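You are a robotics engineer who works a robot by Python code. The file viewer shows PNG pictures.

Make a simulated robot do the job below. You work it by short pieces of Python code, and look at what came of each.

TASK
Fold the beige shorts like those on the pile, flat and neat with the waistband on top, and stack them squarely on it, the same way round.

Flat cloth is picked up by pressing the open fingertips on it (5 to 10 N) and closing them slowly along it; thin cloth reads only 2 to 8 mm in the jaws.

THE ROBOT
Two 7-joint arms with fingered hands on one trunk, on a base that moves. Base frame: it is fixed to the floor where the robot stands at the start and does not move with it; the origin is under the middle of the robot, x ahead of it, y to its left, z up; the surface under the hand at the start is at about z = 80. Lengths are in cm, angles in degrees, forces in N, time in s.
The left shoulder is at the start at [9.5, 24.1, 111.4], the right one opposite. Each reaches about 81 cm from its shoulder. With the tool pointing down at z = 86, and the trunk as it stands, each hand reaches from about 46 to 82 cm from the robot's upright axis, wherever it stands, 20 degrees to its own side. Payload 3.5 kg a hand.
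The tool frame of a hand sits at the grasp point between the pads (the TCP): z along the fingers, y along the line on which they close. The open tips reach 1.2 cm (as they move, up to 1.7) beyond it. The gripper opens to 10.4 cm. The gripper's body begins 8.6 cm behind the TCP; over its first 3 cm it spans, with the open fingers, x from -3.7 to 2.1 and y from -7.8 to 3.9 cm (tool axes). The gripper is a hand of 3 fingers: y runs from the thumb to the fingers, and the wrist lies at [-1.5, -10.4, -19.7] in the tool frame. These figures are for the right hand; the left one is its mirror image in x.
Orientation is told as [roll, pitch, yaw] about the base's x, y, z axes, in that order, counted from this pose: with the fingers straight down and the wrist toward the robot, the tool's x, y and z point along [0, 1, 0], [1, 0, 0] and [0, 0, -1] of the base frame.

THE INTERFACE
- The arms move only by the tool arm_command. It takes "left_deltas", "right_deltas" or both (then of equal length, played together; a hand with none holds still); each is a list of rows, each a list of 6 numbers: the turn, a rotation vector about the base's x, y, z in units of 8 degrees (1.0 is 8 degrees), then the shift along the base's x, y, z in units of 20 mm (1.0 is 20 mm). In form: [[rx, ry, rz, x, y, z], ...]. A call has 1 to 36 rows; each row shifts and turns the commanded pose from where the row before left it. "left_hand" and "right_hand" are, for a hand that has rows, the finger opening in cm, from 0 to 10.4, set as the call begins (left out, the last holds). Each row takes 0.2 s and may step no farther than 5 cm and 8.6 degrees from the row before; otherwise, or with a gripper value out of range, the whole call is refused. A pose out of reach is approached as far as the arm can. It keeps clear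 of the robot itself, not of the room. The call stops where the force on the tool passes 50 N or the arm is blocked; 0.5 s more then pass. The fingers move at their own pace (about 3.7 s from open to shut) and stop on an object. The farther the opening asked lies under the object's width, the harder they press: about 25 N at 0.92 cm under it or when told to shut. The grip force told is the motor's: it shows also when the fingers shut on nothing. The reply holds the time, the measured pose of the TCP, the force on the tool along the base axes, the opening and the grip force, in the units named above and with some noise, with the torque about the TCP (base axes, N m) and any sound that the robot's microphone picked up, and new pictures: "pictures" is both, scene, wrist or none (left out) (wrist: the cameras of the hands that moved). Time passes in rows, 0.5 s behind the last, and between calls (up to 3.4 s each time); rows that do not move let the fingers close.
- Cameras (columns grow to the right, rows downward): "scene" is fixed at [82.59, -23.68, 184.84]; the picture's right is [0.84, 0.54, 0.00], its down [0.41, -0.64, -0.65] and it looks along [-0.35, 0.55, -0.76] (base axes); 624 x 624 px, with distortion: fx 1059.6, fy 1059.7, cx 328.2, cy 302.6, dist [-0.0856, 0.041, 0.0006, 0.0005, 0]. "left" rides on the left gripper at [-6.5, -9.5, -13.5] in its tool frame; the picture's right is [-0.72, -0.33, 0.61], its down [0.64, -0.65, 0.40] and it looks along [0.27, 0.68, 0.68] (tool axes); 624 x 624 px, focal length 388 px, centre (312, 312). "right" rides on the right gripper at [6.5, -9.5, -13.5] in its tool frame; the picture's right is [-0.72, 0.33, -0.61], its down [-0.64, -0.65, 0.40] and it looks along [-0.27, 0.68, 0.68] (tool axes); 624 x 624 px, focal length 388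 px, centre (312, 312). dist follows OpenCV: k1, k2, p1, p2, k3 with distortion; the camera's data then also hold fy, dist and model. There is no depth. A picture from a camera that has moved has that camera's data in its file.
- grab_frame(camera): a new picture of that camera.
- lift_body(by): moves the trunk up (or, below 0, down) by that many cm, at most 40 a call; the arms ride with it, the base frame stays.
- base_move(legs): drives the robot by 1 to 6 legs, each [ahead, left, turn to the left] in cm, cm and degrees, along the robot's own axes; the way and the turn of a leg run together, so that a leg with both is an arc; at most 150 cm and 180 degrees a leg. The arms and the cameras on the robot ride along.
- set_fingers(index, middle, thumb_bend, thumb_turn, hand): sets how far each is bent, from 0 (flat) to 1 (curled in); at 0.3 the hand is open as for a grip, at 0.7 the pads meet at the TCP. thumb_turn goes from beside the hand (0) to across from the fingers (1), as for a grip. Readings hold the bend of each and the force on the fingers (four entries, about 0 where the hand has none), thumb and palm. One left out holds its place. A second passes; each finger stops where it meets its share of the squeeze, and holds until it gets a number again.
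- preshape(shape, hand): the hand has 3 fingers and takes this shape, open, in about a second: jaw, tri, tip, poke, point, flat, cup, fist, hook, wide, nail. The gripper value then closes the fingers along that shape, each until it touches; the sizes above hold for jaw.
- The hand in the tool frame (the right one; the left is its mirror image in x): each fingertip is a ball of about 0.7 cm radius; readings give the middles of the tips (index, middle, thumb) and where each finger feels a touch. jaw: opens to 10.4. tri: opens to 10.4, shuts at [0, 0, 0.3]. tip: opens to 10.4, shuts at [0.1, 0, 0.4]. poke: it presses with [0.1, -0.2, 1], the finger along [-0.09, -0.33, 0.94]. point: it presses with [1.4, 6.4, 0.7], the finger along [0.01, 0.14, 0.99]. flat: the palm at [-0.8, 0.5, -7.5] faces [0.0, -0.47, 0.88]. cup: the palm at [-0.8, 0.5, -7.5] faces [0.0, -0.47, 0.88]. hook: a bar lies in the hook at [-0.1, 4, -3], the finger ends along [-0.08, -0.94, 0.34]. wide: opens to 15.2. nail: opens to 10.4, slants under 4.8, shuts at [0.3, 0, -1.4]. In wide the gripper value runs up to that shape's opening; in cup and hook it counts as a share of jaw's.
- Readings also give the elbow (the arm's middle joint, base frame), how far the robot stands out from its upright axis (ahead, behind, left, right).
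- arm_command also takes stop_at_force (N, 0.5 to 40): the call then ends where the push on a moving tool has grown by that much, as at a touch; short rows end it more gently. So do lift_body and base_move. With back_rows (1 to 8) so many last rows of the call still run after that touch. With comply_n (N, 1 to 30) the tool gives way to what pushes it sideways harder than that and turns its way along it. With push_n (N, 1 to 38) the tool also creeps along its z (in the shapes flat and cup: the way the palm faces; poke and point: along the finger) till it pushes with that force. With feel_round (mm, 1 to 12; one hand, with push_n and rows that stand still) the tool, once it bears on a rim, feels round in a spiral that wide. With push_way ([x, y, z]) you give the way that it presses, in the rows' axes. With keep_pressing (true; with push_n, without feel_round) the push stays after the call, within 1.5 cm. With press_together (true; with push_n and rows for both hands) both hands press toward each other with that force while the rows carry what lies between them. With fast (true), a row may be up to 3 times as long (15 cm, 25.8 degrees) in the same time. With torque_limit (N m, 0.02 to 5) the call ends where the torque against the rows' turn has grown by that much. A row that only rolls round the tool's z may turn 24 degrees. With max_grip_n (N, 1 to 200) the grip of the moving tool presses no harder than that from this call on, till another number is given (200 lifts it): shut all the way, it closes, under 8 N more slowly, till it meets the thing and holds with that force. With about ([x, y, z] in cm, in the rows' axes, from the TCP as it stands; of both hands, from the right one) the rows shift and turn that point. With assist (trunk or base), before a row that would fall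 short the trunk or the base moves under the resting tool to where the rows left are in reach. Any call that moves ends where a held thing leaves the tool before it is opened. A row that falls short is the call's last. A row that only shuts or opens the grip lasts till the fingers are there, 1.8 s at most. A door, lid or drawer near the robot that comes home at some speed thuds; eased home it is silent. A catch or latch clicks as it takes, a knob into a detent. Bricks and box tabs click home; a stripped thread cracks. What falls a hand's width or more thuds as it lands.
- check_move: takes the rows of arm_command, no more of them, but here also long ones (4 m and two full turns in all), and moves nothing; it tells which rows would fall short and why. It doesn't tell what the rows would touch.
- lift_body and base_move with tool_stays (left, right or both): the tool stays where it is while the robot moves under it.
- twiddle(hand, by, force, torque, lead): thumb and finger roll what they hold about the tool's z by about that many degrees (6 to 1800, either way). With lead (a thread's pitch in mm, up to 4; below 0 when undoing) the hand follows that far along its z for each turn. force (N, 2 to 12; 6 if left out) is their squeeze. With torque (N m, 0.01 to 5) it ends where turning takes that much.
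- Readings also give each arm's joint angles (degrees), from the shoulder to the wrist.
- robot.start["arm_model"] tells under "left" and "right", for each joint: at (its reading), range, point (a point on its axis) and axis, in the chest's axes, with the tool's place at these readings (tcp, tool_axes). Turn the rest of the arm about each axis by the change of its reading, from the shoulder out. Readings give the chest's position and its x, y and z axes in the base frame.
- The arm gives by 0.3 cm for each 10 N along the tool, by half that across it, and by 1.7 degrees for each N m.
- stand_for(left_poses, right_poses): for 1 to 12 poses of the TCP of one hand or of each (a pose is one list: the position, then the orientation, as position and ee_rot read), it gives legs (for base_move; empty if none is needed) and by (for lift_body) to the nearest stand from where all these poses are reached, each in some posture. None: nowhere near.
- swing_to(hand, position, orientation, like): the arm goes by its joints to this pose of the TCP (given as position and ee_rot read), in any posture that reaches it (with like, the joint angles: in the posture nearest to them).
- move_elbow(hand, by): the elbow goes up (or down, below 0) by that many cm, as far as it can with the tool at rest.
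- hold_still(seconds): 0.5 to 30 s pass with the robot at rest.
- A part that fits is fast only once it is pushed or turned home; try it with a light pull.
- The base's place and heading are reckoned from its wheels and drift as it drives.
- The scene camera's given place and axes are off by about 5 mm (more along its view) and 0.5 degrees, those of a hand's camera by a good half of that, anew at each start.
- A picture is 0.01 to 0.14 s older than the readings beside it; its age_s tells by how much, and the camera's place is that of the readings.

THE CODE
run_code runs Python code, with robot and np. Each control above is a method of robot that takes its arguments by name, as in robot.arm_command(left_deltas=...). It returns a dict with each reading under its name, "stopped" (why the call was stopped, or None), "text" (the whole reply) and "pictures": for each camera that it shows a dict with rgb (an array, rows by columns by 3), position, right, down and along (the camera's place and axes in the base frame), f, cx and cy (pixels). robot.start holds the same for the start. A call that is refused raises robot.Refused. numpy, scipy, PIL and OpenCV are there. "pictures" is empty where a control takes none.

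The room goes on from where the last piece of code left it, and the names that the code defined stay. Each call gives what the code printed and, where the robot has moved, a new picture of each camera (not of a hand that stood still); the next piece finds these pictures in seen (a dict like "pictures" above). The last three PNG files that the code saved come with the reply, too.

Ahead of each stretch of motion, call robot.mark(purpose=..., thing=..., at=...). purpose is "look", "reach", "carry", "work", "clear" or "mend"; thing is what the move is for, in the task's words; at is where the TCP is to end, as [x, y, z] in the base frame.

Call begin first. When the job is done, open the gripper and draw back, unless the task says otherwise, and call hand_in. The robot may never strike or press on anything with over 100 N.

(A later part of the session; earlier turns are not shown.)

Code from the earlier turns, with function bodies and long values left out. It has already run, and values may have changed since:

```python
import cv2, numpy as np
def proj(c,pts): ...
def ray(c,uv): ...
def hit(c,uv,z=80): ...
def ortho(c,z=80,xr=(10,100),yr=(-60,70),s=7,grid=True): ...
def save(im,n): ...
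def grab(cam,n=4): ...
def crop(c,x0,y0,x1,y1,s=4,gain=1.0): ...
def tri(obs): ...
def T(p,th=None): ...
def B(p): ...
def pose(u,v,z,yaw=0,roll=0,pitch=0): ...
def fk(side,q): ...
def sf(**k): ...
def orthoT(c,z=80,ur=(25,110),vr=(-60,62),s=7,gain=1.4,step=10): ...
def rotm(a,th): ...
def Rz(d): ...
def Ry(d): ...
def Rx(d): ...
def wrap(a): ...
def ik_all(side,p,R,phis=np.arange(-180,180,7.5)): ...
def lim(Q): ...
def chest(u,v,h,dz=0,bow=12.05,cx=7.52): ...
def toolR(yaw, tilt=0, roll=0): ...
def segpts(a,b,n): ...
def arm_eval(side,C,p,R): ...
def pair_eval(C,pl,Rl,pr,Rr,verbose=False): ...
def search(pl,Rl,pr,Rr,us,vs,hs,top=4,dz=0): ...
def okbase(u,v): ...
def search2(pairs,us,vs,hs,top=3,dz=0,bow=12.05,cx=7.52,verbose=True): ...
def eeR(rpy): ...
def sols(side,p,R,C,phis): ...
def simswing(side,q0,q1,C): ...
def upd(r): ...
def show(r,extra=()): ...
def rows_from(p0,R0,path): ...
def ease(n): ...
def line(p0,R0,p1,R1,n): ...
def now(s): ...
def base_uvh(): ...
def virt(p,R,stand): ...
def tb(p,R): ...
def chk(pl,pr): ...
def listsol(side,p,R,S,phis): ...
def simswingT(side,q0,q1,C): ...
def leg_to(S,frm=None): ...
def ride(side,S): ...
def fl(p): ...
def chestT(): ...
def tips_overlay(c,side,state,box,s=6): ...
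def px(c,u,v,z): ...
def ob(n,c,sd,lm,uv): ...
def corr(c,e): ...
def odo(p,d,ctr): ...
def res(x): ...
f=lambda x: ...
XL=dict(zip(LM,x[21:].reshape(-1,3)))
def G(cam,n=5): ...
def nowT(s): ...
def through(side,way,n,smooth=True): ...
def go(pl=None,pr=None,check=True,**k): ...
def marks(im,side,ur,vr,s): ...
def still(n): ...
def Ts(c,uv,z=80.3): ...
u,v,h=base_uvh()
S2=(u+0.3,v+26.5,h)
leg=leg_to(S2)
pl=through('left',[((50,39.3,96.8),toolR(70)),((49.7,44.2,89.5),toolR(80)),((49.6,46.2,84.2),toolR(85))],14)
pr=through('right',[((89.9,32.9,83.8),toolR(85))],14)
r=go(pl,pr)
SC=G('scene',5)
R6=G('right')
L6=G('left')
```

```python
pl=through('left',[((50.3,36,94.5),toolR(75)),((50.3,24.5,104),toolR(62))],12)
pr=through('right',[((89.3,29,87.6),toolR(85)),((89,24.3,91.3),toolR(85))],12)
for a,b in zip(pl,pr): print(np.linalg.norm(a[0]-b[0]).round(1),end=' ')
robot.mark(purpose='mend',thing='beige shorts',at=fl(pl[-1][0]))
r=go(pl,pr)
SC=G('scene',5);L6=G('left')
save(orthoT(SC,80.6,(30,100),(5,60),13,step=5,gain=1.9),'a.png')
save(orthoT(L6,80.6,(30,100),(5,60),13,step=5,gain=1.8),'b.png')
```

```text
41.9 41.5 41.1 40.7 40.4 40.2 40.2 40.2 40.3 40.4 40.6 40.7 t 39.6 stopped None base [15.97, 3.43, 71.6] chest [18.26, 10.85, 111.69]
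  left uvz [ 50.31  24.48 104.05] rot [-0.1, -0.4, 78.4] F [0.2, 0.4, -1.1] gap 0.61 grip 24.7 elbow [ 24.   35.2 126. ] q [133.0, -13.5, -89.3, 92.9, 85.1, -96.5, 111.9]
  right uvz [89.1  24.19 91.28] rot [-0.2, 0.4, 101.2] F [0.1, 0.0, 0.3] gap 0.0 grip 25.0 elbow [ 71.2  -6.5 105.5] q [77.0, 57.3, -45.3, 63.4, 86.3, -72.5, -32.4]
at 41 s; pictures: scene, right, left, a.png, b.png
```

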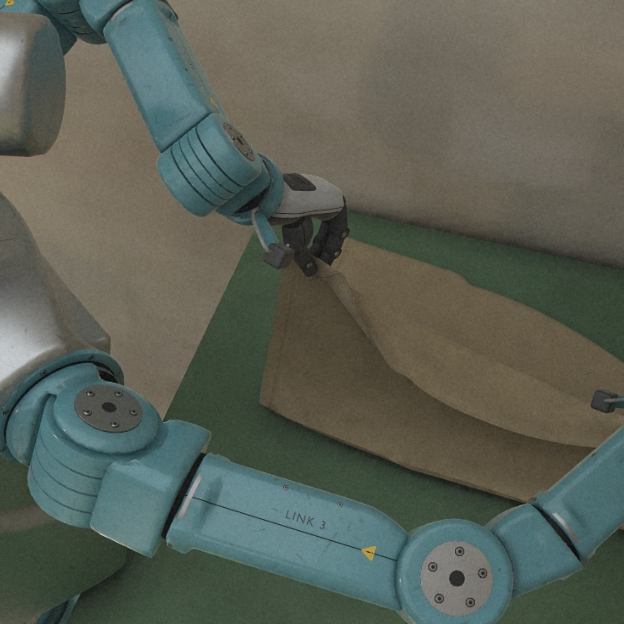

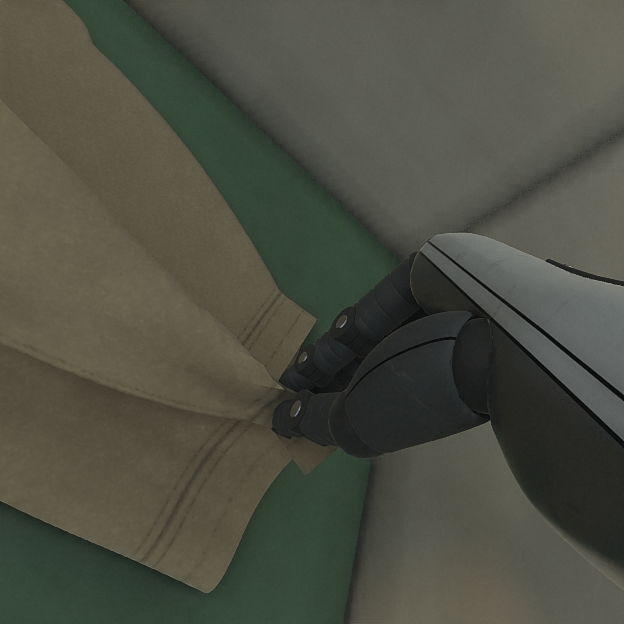

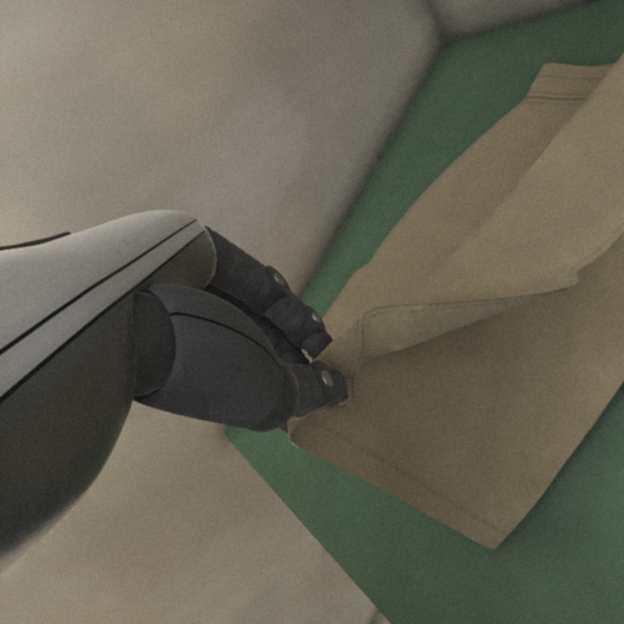

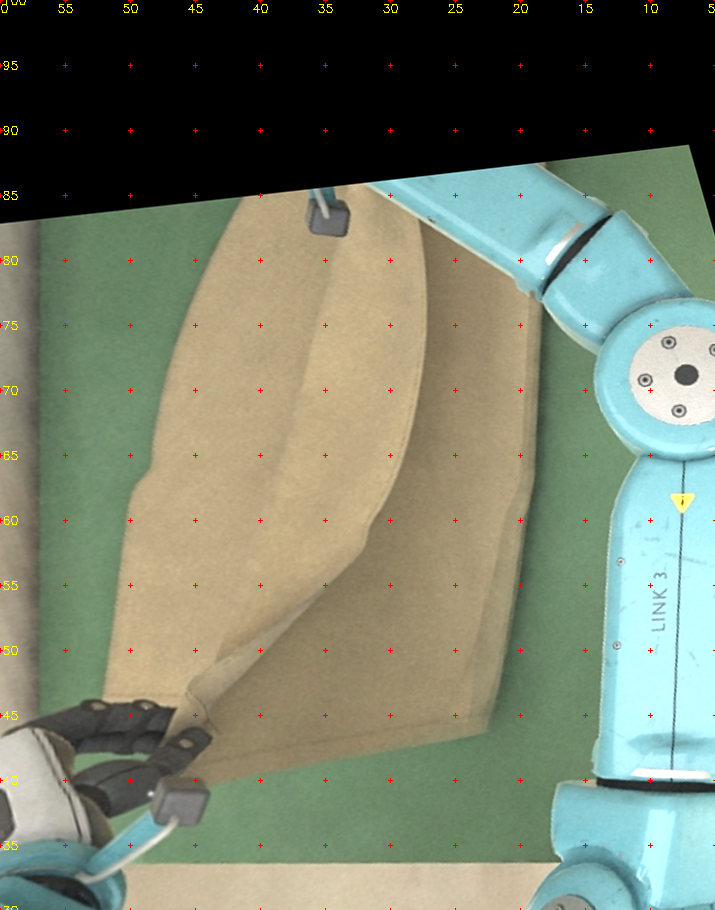

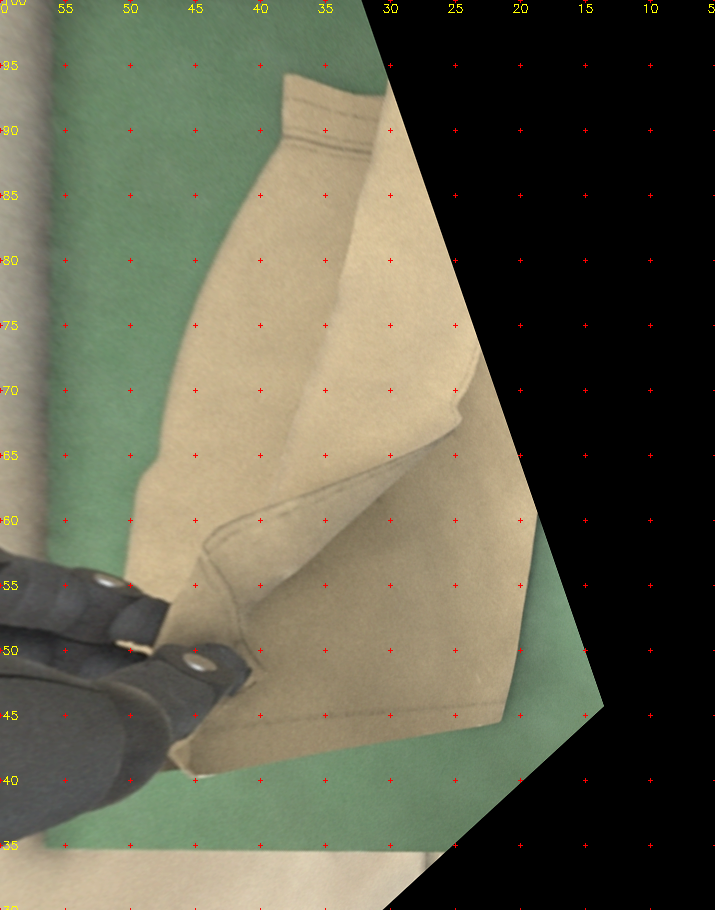

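```python
pl=through('left',[((50.3,34.3,94.6),toolR(72)),((50,42.3,84.6),toolR(80))],14)
pr=through('right',[((89.3,28,87.8),toolR(85)),((89.6,30.8,84.2),toolR(85))],14)
robot.mark(purpose='work',thing='beige shorts',at=fl(pl[-1][0]))
r=go(pl,pr)
SC=G('scene',5);L6=G('left');R6=G('right')
save(orthoT(SC,81,(30,100),(5,60),13,step=5,gain=1.9),'a.png')
save(orthoT(R6,81.5,(65,105),(10,60),20,step=5,gain=2.2),'c.png')
```

```text
t 44.7 stopped None base [15.97, 3.43, 71.6] chest [18.25, 10.82, 111.7]
  left uvz [49.97 42.34 84.6 ] rot [-0.1, 0.3, 95.9] F [1.2, -0.5, -0.1] gap 0.61 grip 25.7 elbow [ 21.4  43.7 109.4] q [99.4, -0.2, -100.0, 84.7, 53.8, -93.2, 111.9]
  right uvz [89.55 30.82 84.24] rot [0.1, -0.1, 101.2] F [-0.4, -0.7, 0.7] gap 0.0 grip 24.5 elbow [ 69.6   1.3 103.6] q [78.7, 41.9, -47.2, 41.9, 82.7, -64.8, -41.9]
at 45 s; pictures: scene, right, left, a.png, c.png
```

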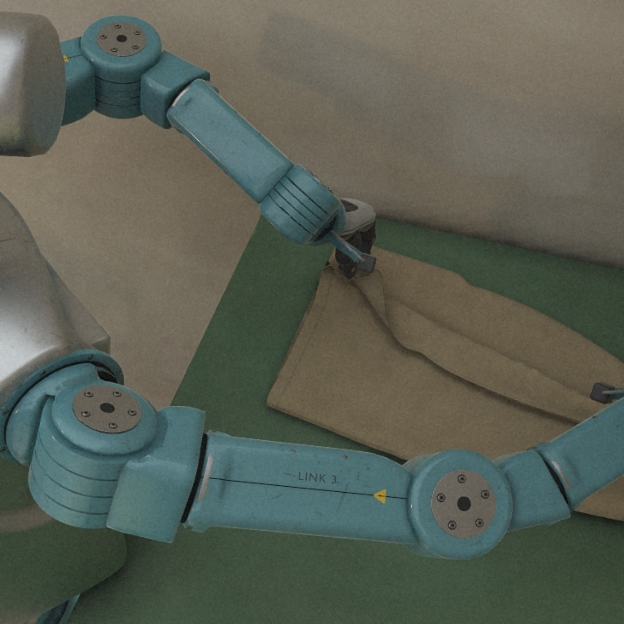

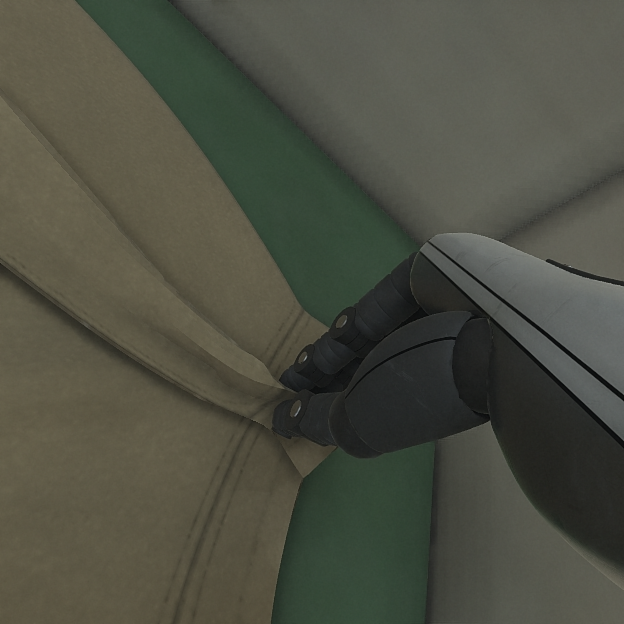

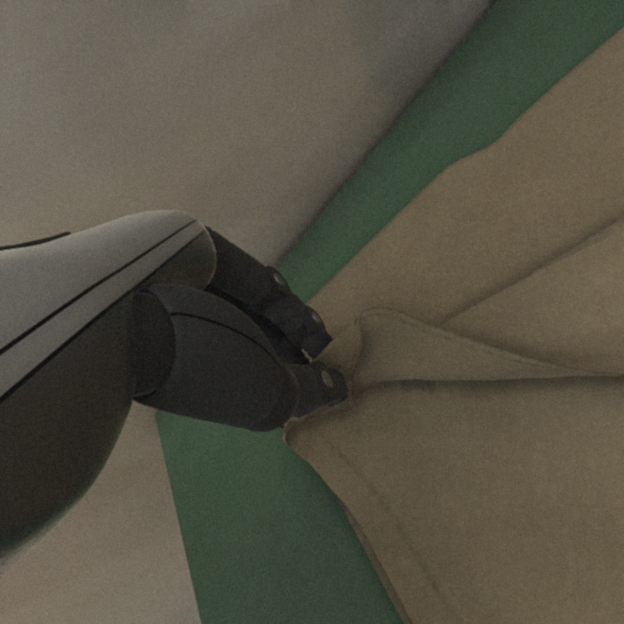

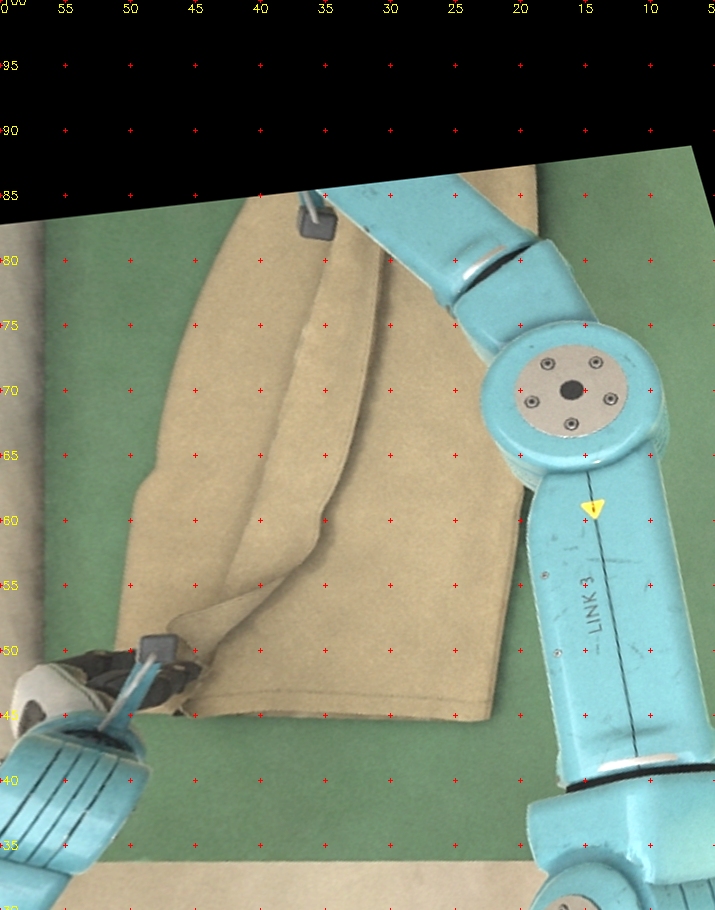

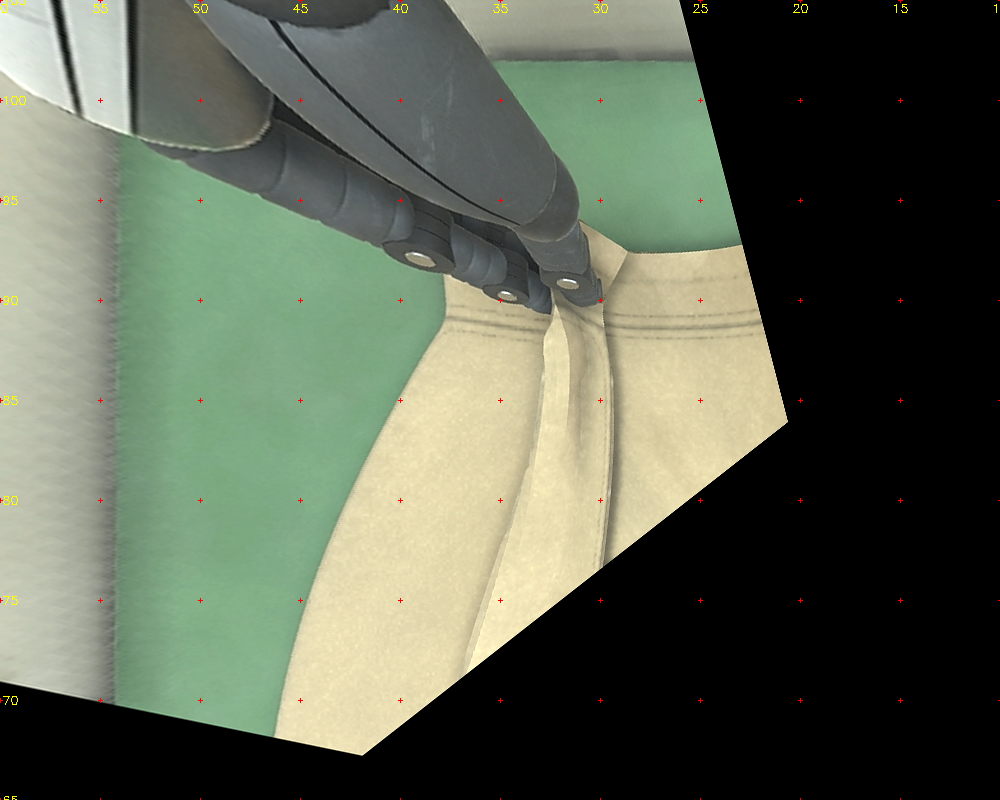

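```python
pl=through('left',[((50,43.7,85.2),toolR(80))],4)
pr=through('right',[((89.6,31.4,84.8),toolR(85))],4)
robot.mark(purpose='work',thing='beige shorts',at=fl(pl[-1][0]))
r=go(pl,pr)
SC=G('scene',5)
save(orthoT(SC,81,(30,100),(5,60),13,step=5,gain=1.9),'a.png')
```

```text
t 45.9 stopped None base [15.97, 3.43, 71.6] chest [18.25, 10.82, 111.7]
  left uvz [50.02 43.68 85.22] rot [0.1, -0.2, 96.3] F [1.1, -0.4, -0.5] gap 0.61 grip 25.3 elbow [ 21.2  43.9 109.7] q [100.0, 0.5, -99.6, 83.4, 53.9, -92.9, 110.2]
  right uvz [89.6  31.39 84.75] rot [0.1, -0.1, 101.2] F [-0.8, -0.7, 0.9] gap 0.0 grip 25.0 elbow [ 69.5   2.  104. ] q [80.1, 40.7, -47.4, 40.0, 82.3, -65.3, -42.3]
at 46 s; pictures: scene, right, left, a.png
```

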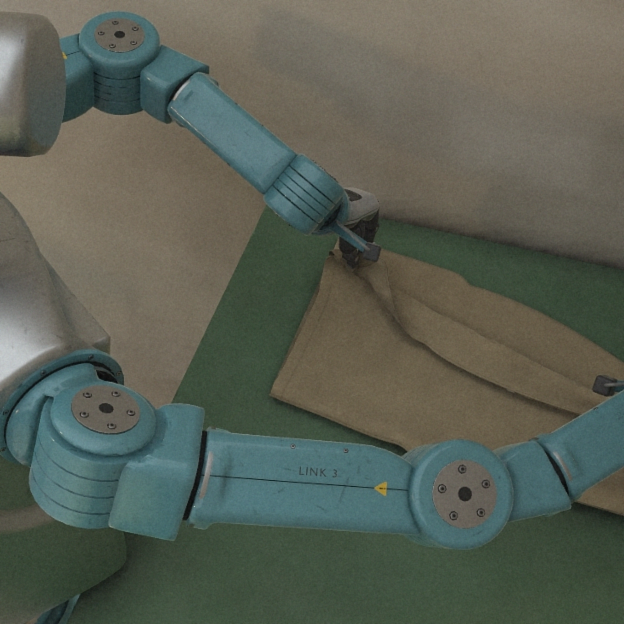

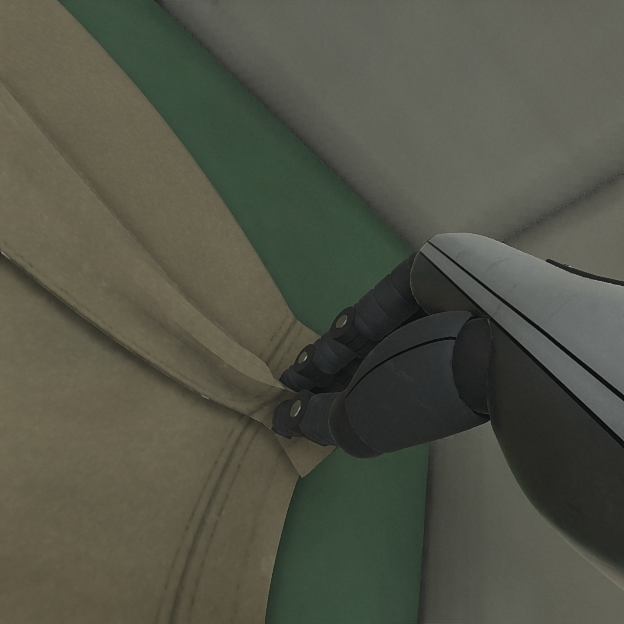

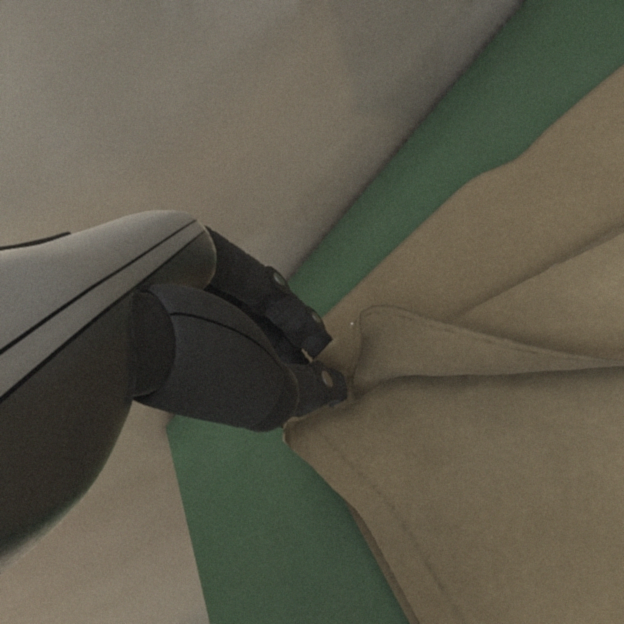

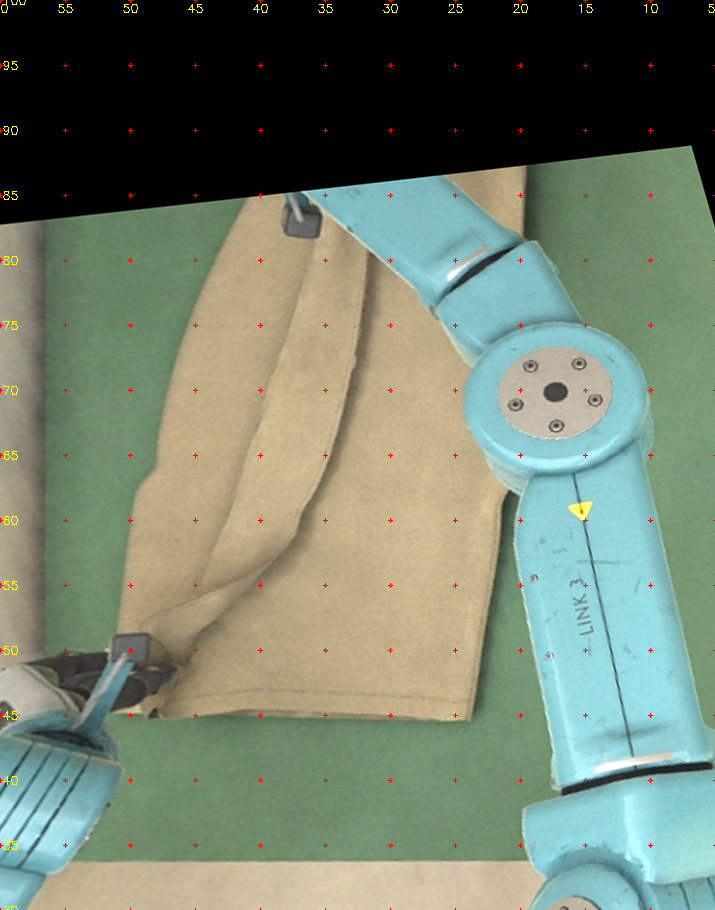

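```python
pl=through('left',[((50,45,88),toolR(80)),((50.5,44,93),toolR(72))],7)
pr=through('right',[((89,32.4,87.8),toolR(83)),((87.5,31.5,92),toolR(72))],7)
robot.mark(purpose='clear',thing='beige shorts',at=fl(pl[-1][0]))
pl=[now('left')]*5+pl;pr=[now('right')]*5+pr
r=go(pl,pr,left_hand=5,right_hand=5)
SC=G('scene',5);L6=G('left');R6=G('right')
save(orthoT(SC,81,(30,100),(5,60),13,step=5,gain=1.9),'a.png')
save(orthoT(R6,81.5,(65,105),(10,60),20,step=5,gain=2.2),'c.png')
```

```text
t 49.6 stopped None base [15.97, 3.43, 71.6] chest [18.23, 10.81, 111.79]
  left uvz [50.43 44.03 92.94] rot [0.0, 0.0, 88.3] F [-0.5, -0.2, -0.3] gap 4.9 grip 0.1 elbow [ 19.8  44.9 113.7] q [106.7, 3.7, -93.1, 86.9, 58.3, -93.8, 99.2]
  right uvz [87.54 31.49 91.96] rot [-0.3, -0.1, 88.0] F [-0.2, -0.1, 0.3] gap 5.02 grip 0.1 elbow [ 70.8  -1.9 105.8] q [82.4, 49.2, -51.7, 63.9, 73.4, -67.7, -9.6]
at 50 s; pictures: scene, right, left, a.png, c.png
```

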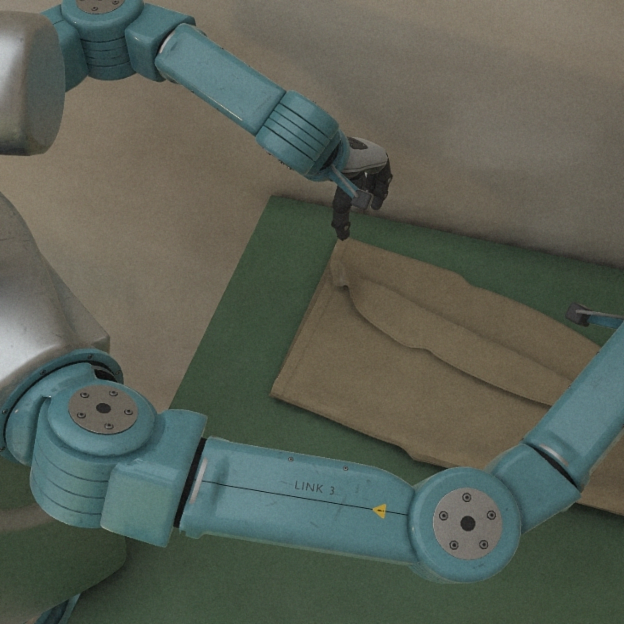

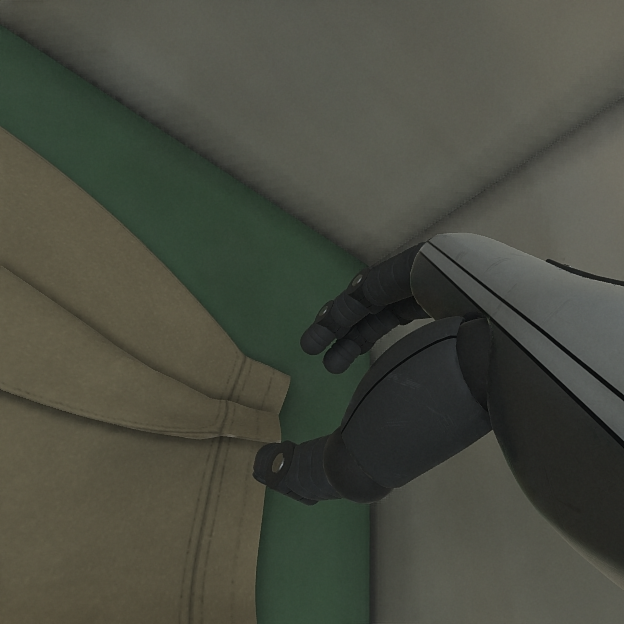

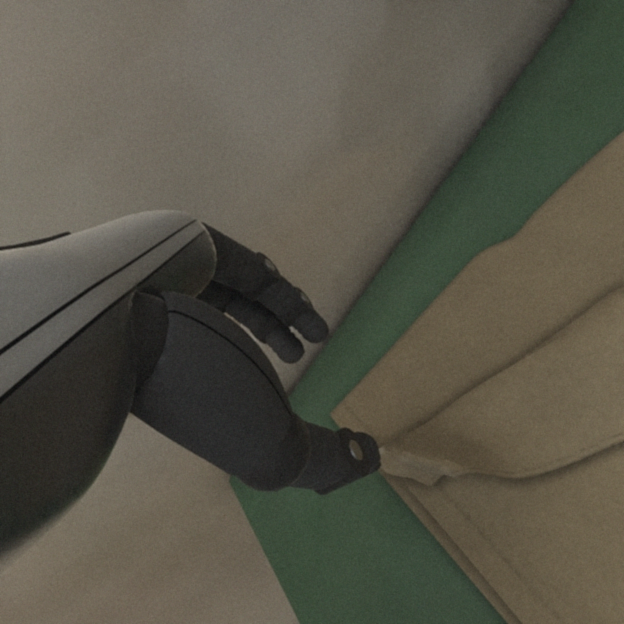

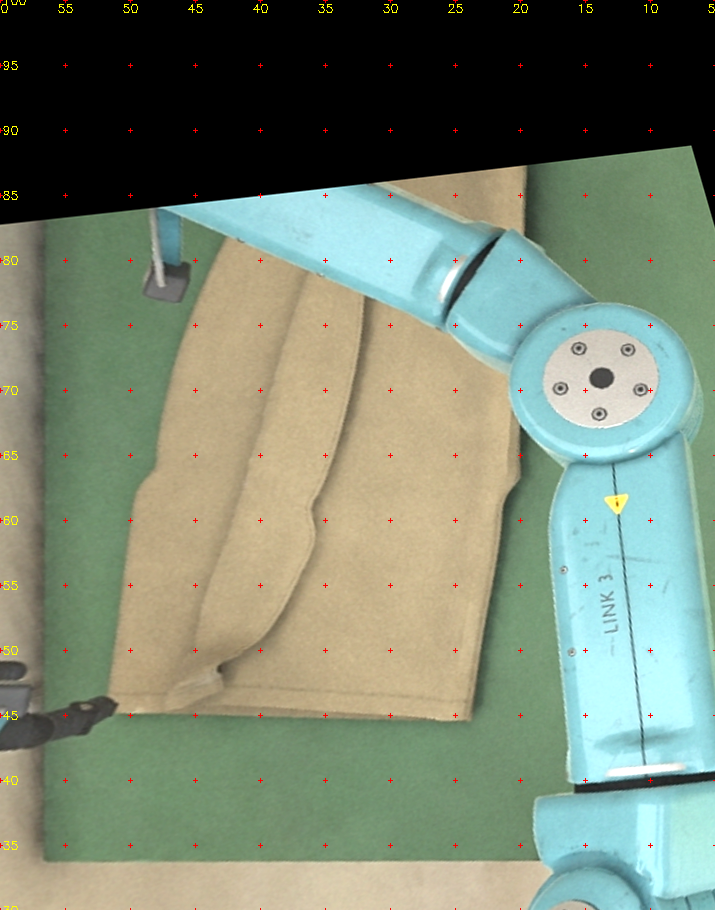

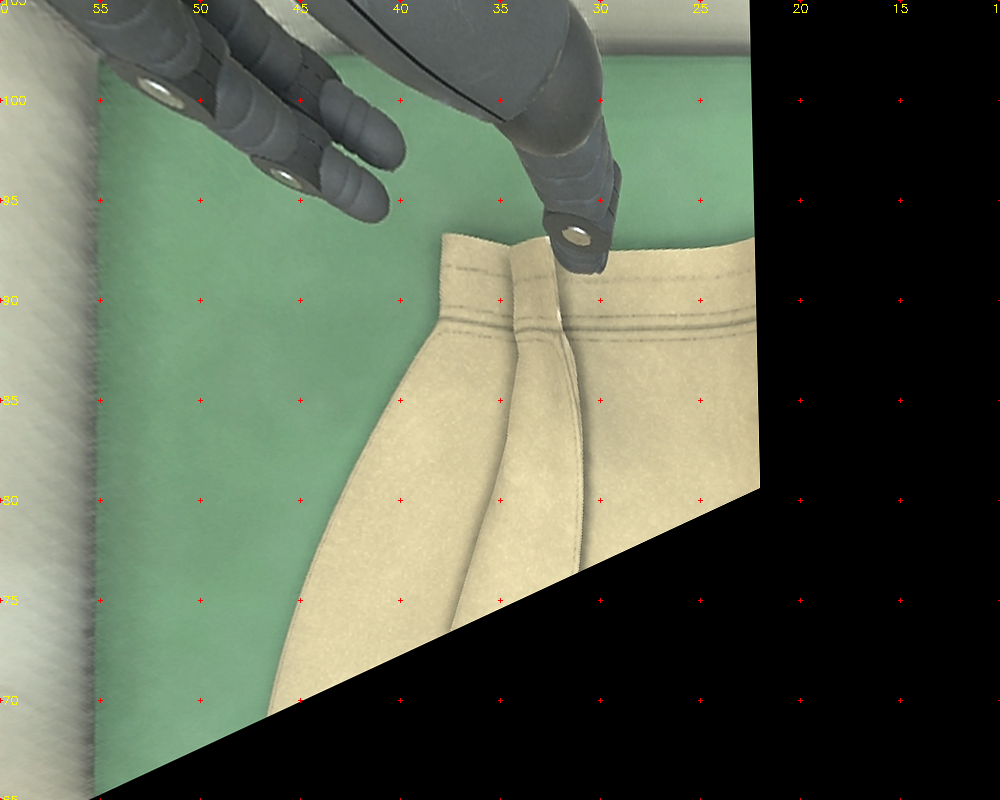

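```python
save(crop(SC,260,200,624,480,3,2.0),'a.png')
save(crop(L6,320,240,624,624,3,2.0),'b.png')
save(crop(R6,0,240,330,624,3,2.4),'c.png')
```

```text
at 50 s; pictures: a.png, b.png, c.png
```

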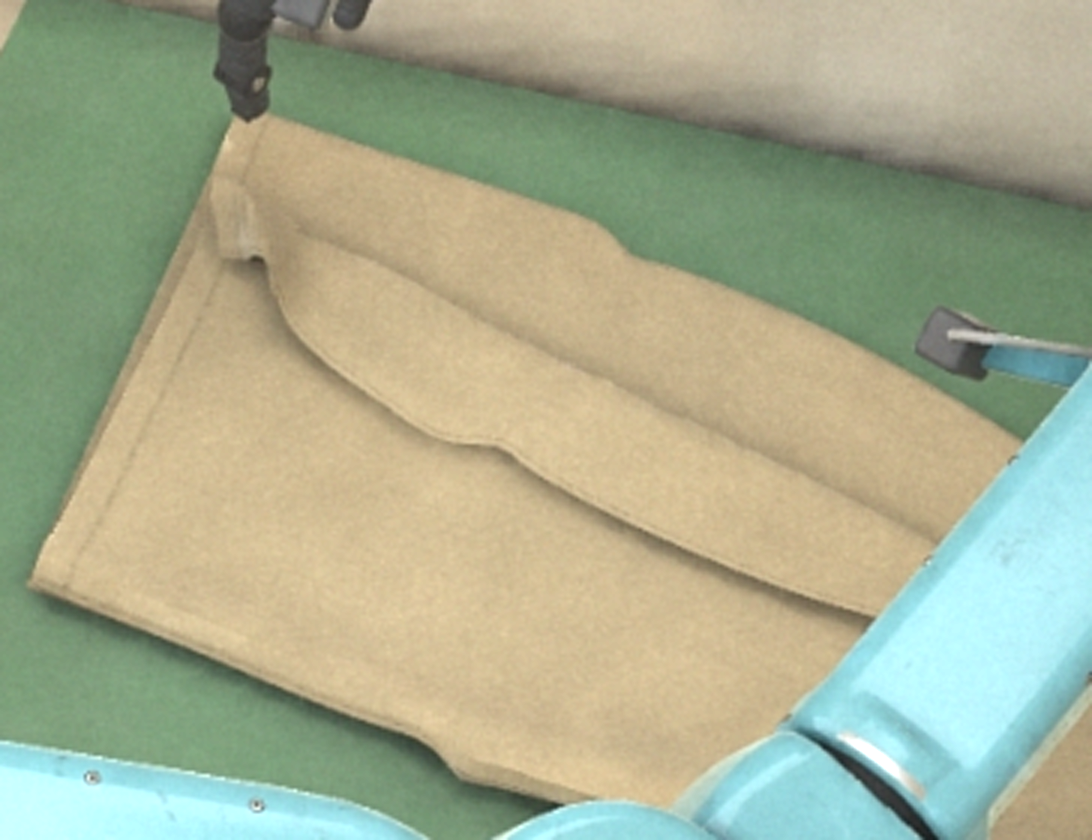

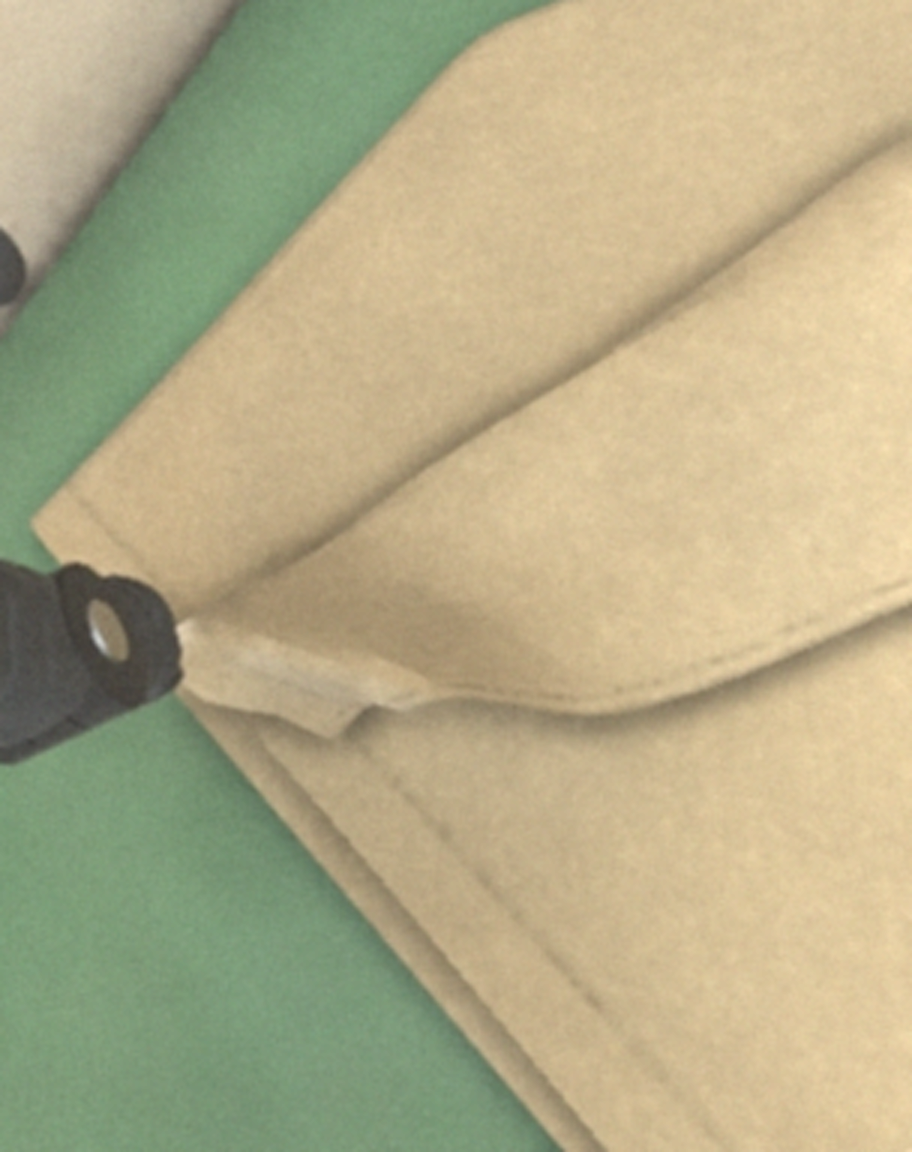

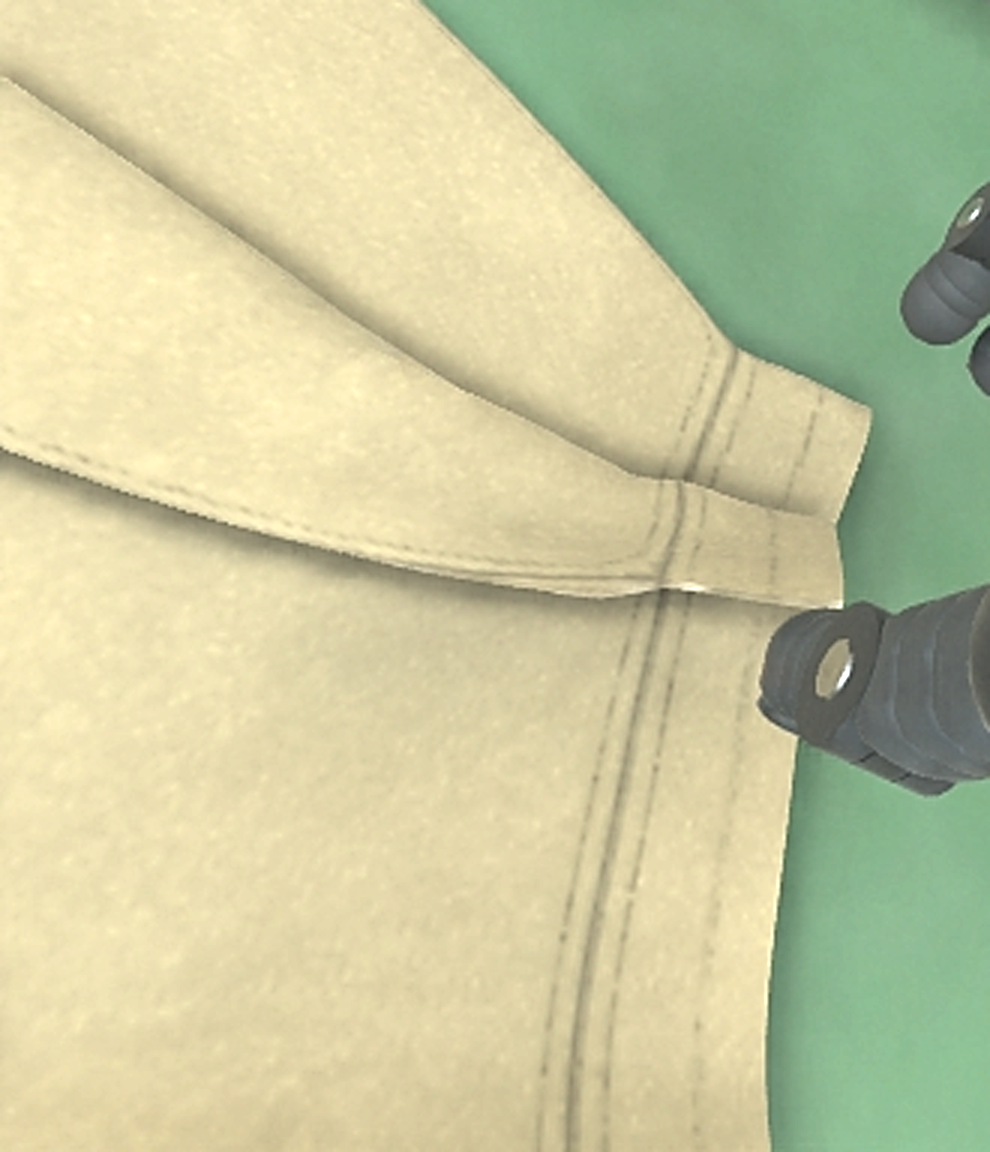

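```python
OFF=np.array([1.0,-0.6,0])
se=[(260+x/3,200+y/3) for x,y in [(270,290),(295,335),(345,378),(400,415),(450,441),(497,447),(560,488),(650,531),(760,578),(870,615)]]
for name,c,pts in [('left',L6,[(320+x/3,240+y/3) for x,y in [(600,713),(750,667),(900,603)]]),('right',R6,[(x/3,240+y/3) for x,y in [(5,450),(180,512),(350,555)]])]:
    for z in (81,82,83,84):
        Ssc=np.array([Ts(SC,p,z)+OFF for p in se]);W=np.array([Ts(c,p,z) for p in pts])
        print(name,z,[(round(w[0],1),round(w[1],1),round(w[1]-np.interp(w[0],Ssc[:,0],Ssc[:,1]),1)) for w in W])
S=base_uvh()
for roll in (0,15,25):
  for yl,yr in [(-15,-15),(0,0),(10,10)]:
    print(roll,yl,[round(pair_eval(chest(*S),pl_,toolR(yl,0,roll),pr_,toolR(yr,0,roll)),1) for pl_,pr_ in [((56,33,82),(82,27,82)),((60,51,82),(86,44,82))]])
print(toolR(0,0,25)[:,2])
```

```text
left 81 [(np.float64(51.8), np.float64(38.9), np.float64(-0.7)), (np.float64(54.0), np.float64(37.6), np.float64(-0.2)), (np.float64(56.3), np.float64(36.5), np.float64(-0.1))]
left 82 [(np.float64(51.8), np.float64(38.7), np.float64(-0.3)), (np.float64(54.0), np.float64(37.4), np.float64(0.3)), (np.float64(56.2), np.float64(36.4), np.float64(0.5))]
left 83 [(np.float64(51.9), np.float64(38.5), np.float64(0.2)), (np.float64(54.0), np.float64(37.2), np.float64(0.8)), (np.float64(56.1), np.float64(36.2), np.float64(1.0))]
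left 84 [(np.float64(52.0), np.float64(38.2), np.float64(0.6)), (np.float64(54.0), np.float64(37.1), np.float64(1.3)), (np.float64(56.0), np.float64(36.1), np.float64(1.6))]
right 81 [(np.float64(76.5), np.float64(31.2), np.float64(-0.4)), (np.float64(79.3), np.float64(31.0), np.float64(-0.5)), (np.float64(82.3), np.float64(31.0), np.float64(-0.4))]
right 82 [(np.float64(76.5), np.float64(30.9), np.float64(0.1)), (np.float64(79.3), np.float64(30.7), np.float64(0.0)), (np.float64(82.1), np.float64(30.7), np.float64(0.1))]
right 83 [(np.float64(76.6), np.float64(30.7), np.float64(0.6)), (np.float64(79.2), np.float64(30.4), np.float64(0.5)), (np.float64(81.9), np.float64(30.5), np.float64(0.5))]
right 84 [(np.float64(76.7), np.float64(30.4), np.float64(1.1)), (np.float64(79.1), np.float64(30.2), np.float64(1.0)), (np.float64(81.8), np.float64(30.2), np.float64(1.0))]
0 -15 [np.float64(7.7), -99]
0 0 [np.float64(7.7), -99]
0 10 [np.float64(7.6), -99]
15 -15 [np.float64(7.6), -99]
15 0 [np.float64(6.9), np.float64(3.8)]
15 10 [np.float64(6.3), np.float64(5.4)]
25 -15 [np.float64(7.3), np.float64(4.8)]
25 0 [np.float64(6.2), np.float64(6.5)]
25 10 [np.float64(5.3), np.float64(5.7)]
[ 0.          0.42261826 -0.90630779]
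at 50 s; pictures: none, as the robot has not moved
```

```python
TIP={'left':np.array([[-0.55,5.84,0.32],[1.09,5.96,0.41],[0,-5.82,0.2]]),'right':np.array([[0.56,5.89,0.24],[-1.16,5.84,0.39],[0.03,-5.89,0.26]])}
def ontips(side,u,v,R,zb):
    return ((u,v,zb+0.7-(TIP[side]@R.T)[:,2].min()),R)
A_l=ontips('left',56.3,31.2,toolR(-3),80.9);A_r=ontips('right',82,28,toolR(0),80.9)
pl=through('left',[((54.5,34.5,89),toolR(22)),((56.3,31.3,85),toolR(0)),A_l],16)
pr=through('right',[((83.5,29,88),toolR(22)),((82,28,85),toolR(2)),A_r],16)
M_l=ontips('left',58.3,42,toolR(-6,0,3),80.9);M_r=ontips('right',83,36.5,toolR(0,0,6),80.9)
E_l=ontips('left',59.5,49,toolR(-6,0,12),80.9);E_r=ontips('right',84,42.5,toolR(0,0,15),80.9)
print(A_l[0],A_r[0],E_l[0],E_r[0])
chk(pl+[tb(*M_l),tb(*E_l)],pr+[tb(*M_r),tb(*E_r)])
robot.mark(purpose='mend',thing='beige shorts',at=fl(pl[-1][0]))
r=go(pl,pr,left_hand=10.4,right_hand=10.4)
```

```text
(56.3, 31.2, np.float64(82.01)) (82, 28, np.float64(81.99000000000001)) (59.5, 49, np.float64(82.0273586621846)) (84, 42.5, np.float64(82.27694116457167))
every row is in reach
t 53.2 stopped None base [15.97, 3.43, 71.6] chest [18.24, 10.81, 111.74]
  left uvz [56.38 31.15 82.06] rot [0.2, 0.0, 12.9] F [-0.1, -0.1, 0.0] gap 10.3 grip 0.0 elbow [ 20.7  44.  106.9] q [94.5, 1.2, -99.1, 84.3, 62.5, -47.9, 35.2]
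  right uvz [82.04 27.99 82.07] rot [0.1, 0.1, 16.5] F [0.1, 0.1, 1.0] gap 9.88 grip 0.1 elbow [ 69.1  -1.4 100.3] q [69.8, 45.4, -59.1, 87.6, 30.6, -94.2, 86.9]
at 53 s; pictures: scene, right, left
```

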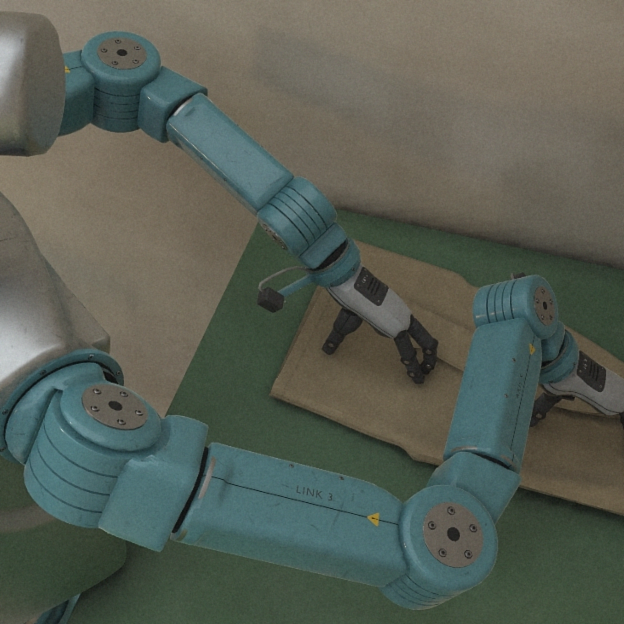

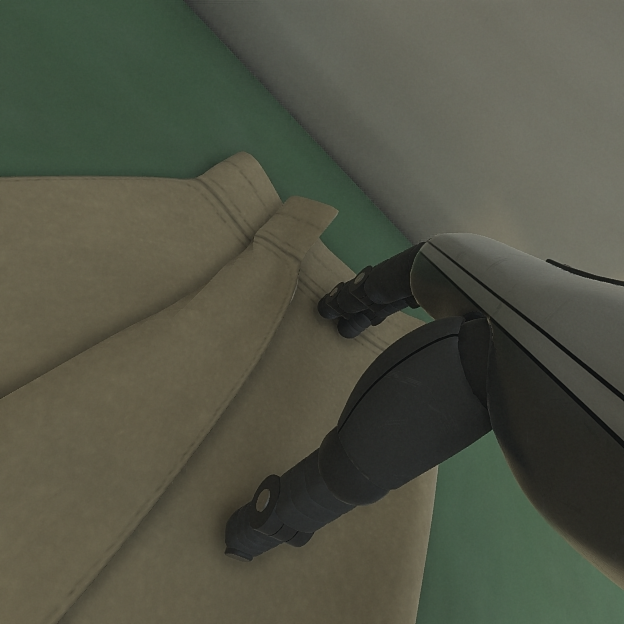

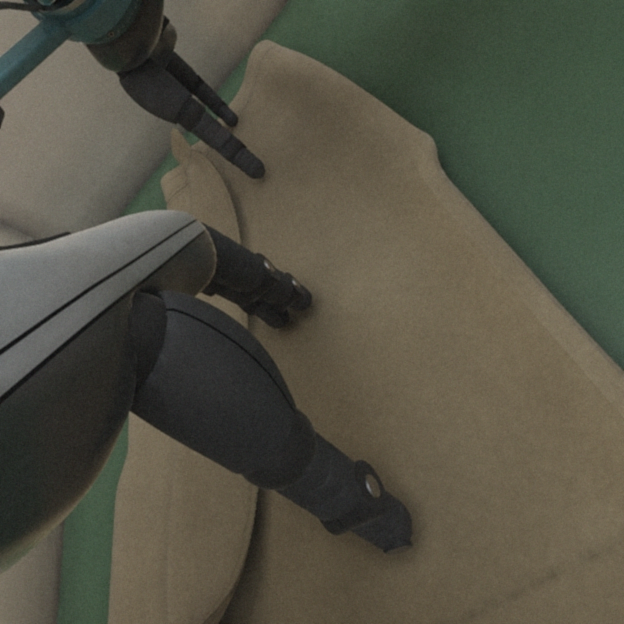

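```python
M_l=ontips('left',58,41.5,toolR(-6,0,2),80.9);M_r=ontips('right',83,35.5,toolR(-3,0,4),80.9)
pl=through('left',[M_l],12);pr=through('right',[M_r],12)
robot.mark(purpose='mend',thing='beige shorts',at=fl(pl[-1][0]))
r=go(pl,pr)
```

```text
t 56.0 stopped None base [15.97, 3.43, 71.6] chest [18.25, 10.84, 111.69]
  left uvz [58.   41.51 81.93] rot [1.5, 0.1, 10.2] F [-0.1, -0.7, -0.4] gap 10.3 grip 0.0 elbow [ 20.1  44.2 106.3] q [93.1, 2.5, -95.2, 64.4, 81.2, -44.3, 2.4]
  right uvz [82.95 35.51 82.08] rot [3.8, 0.1, 12.9] F [-0.2, -0.1, 1.0] gap 9.88 grip 0.1 elbow [ 66.9   5.9 100.8] q [76.4, 31.8, -61.0, 67.1, 27.6, -88.8, 87.6]
at 56 s; pictures: scene, right, left
```

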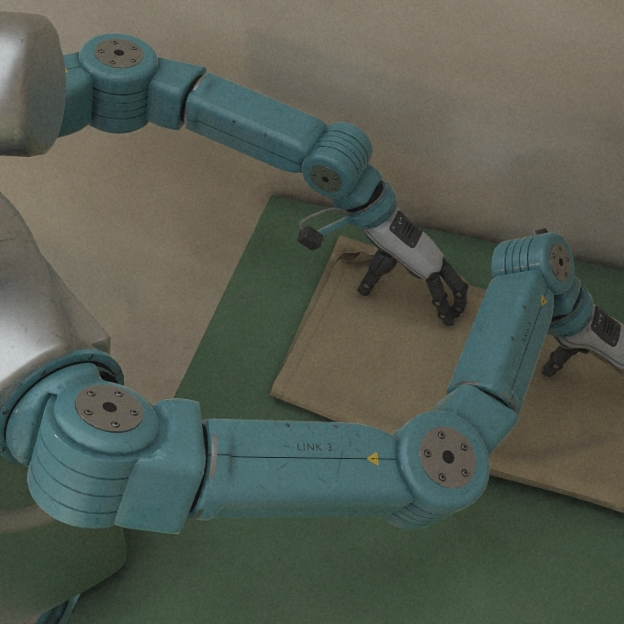

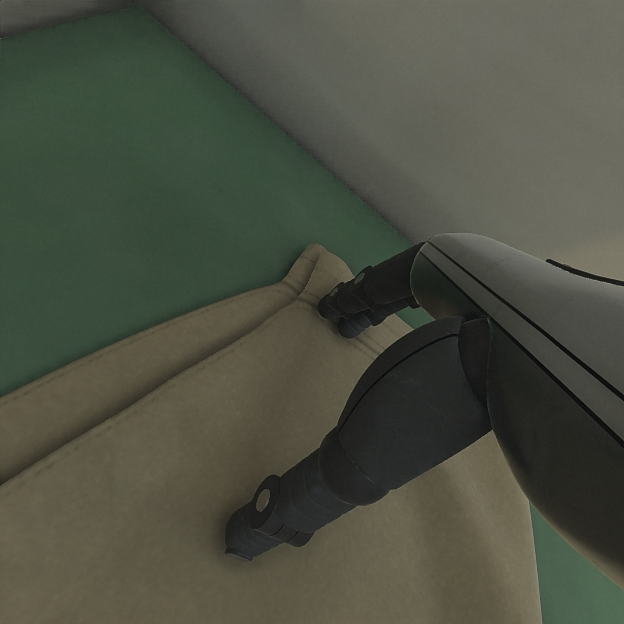

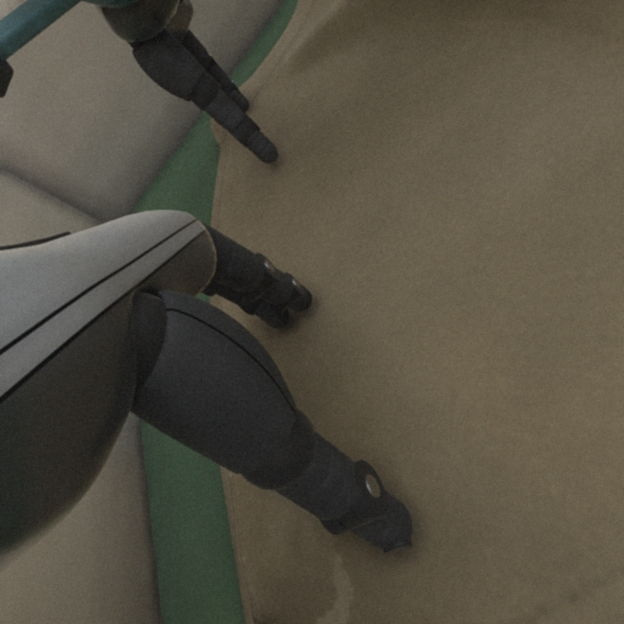

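```python
SC=G('scene',6);L6=G('left');R6=G('right')
save(crop(SC,300,210,500,350,5,2.0),'a.png')
save(orthoT(R6,81.2,(65,100),(15,55),22,step=5,gain=2.4),'b.png')
save(crop(L6,130,380,450,624,3,2.2),'c.png')
```

```text
at 56 s; pictures: a.png, b.png, c.png
```

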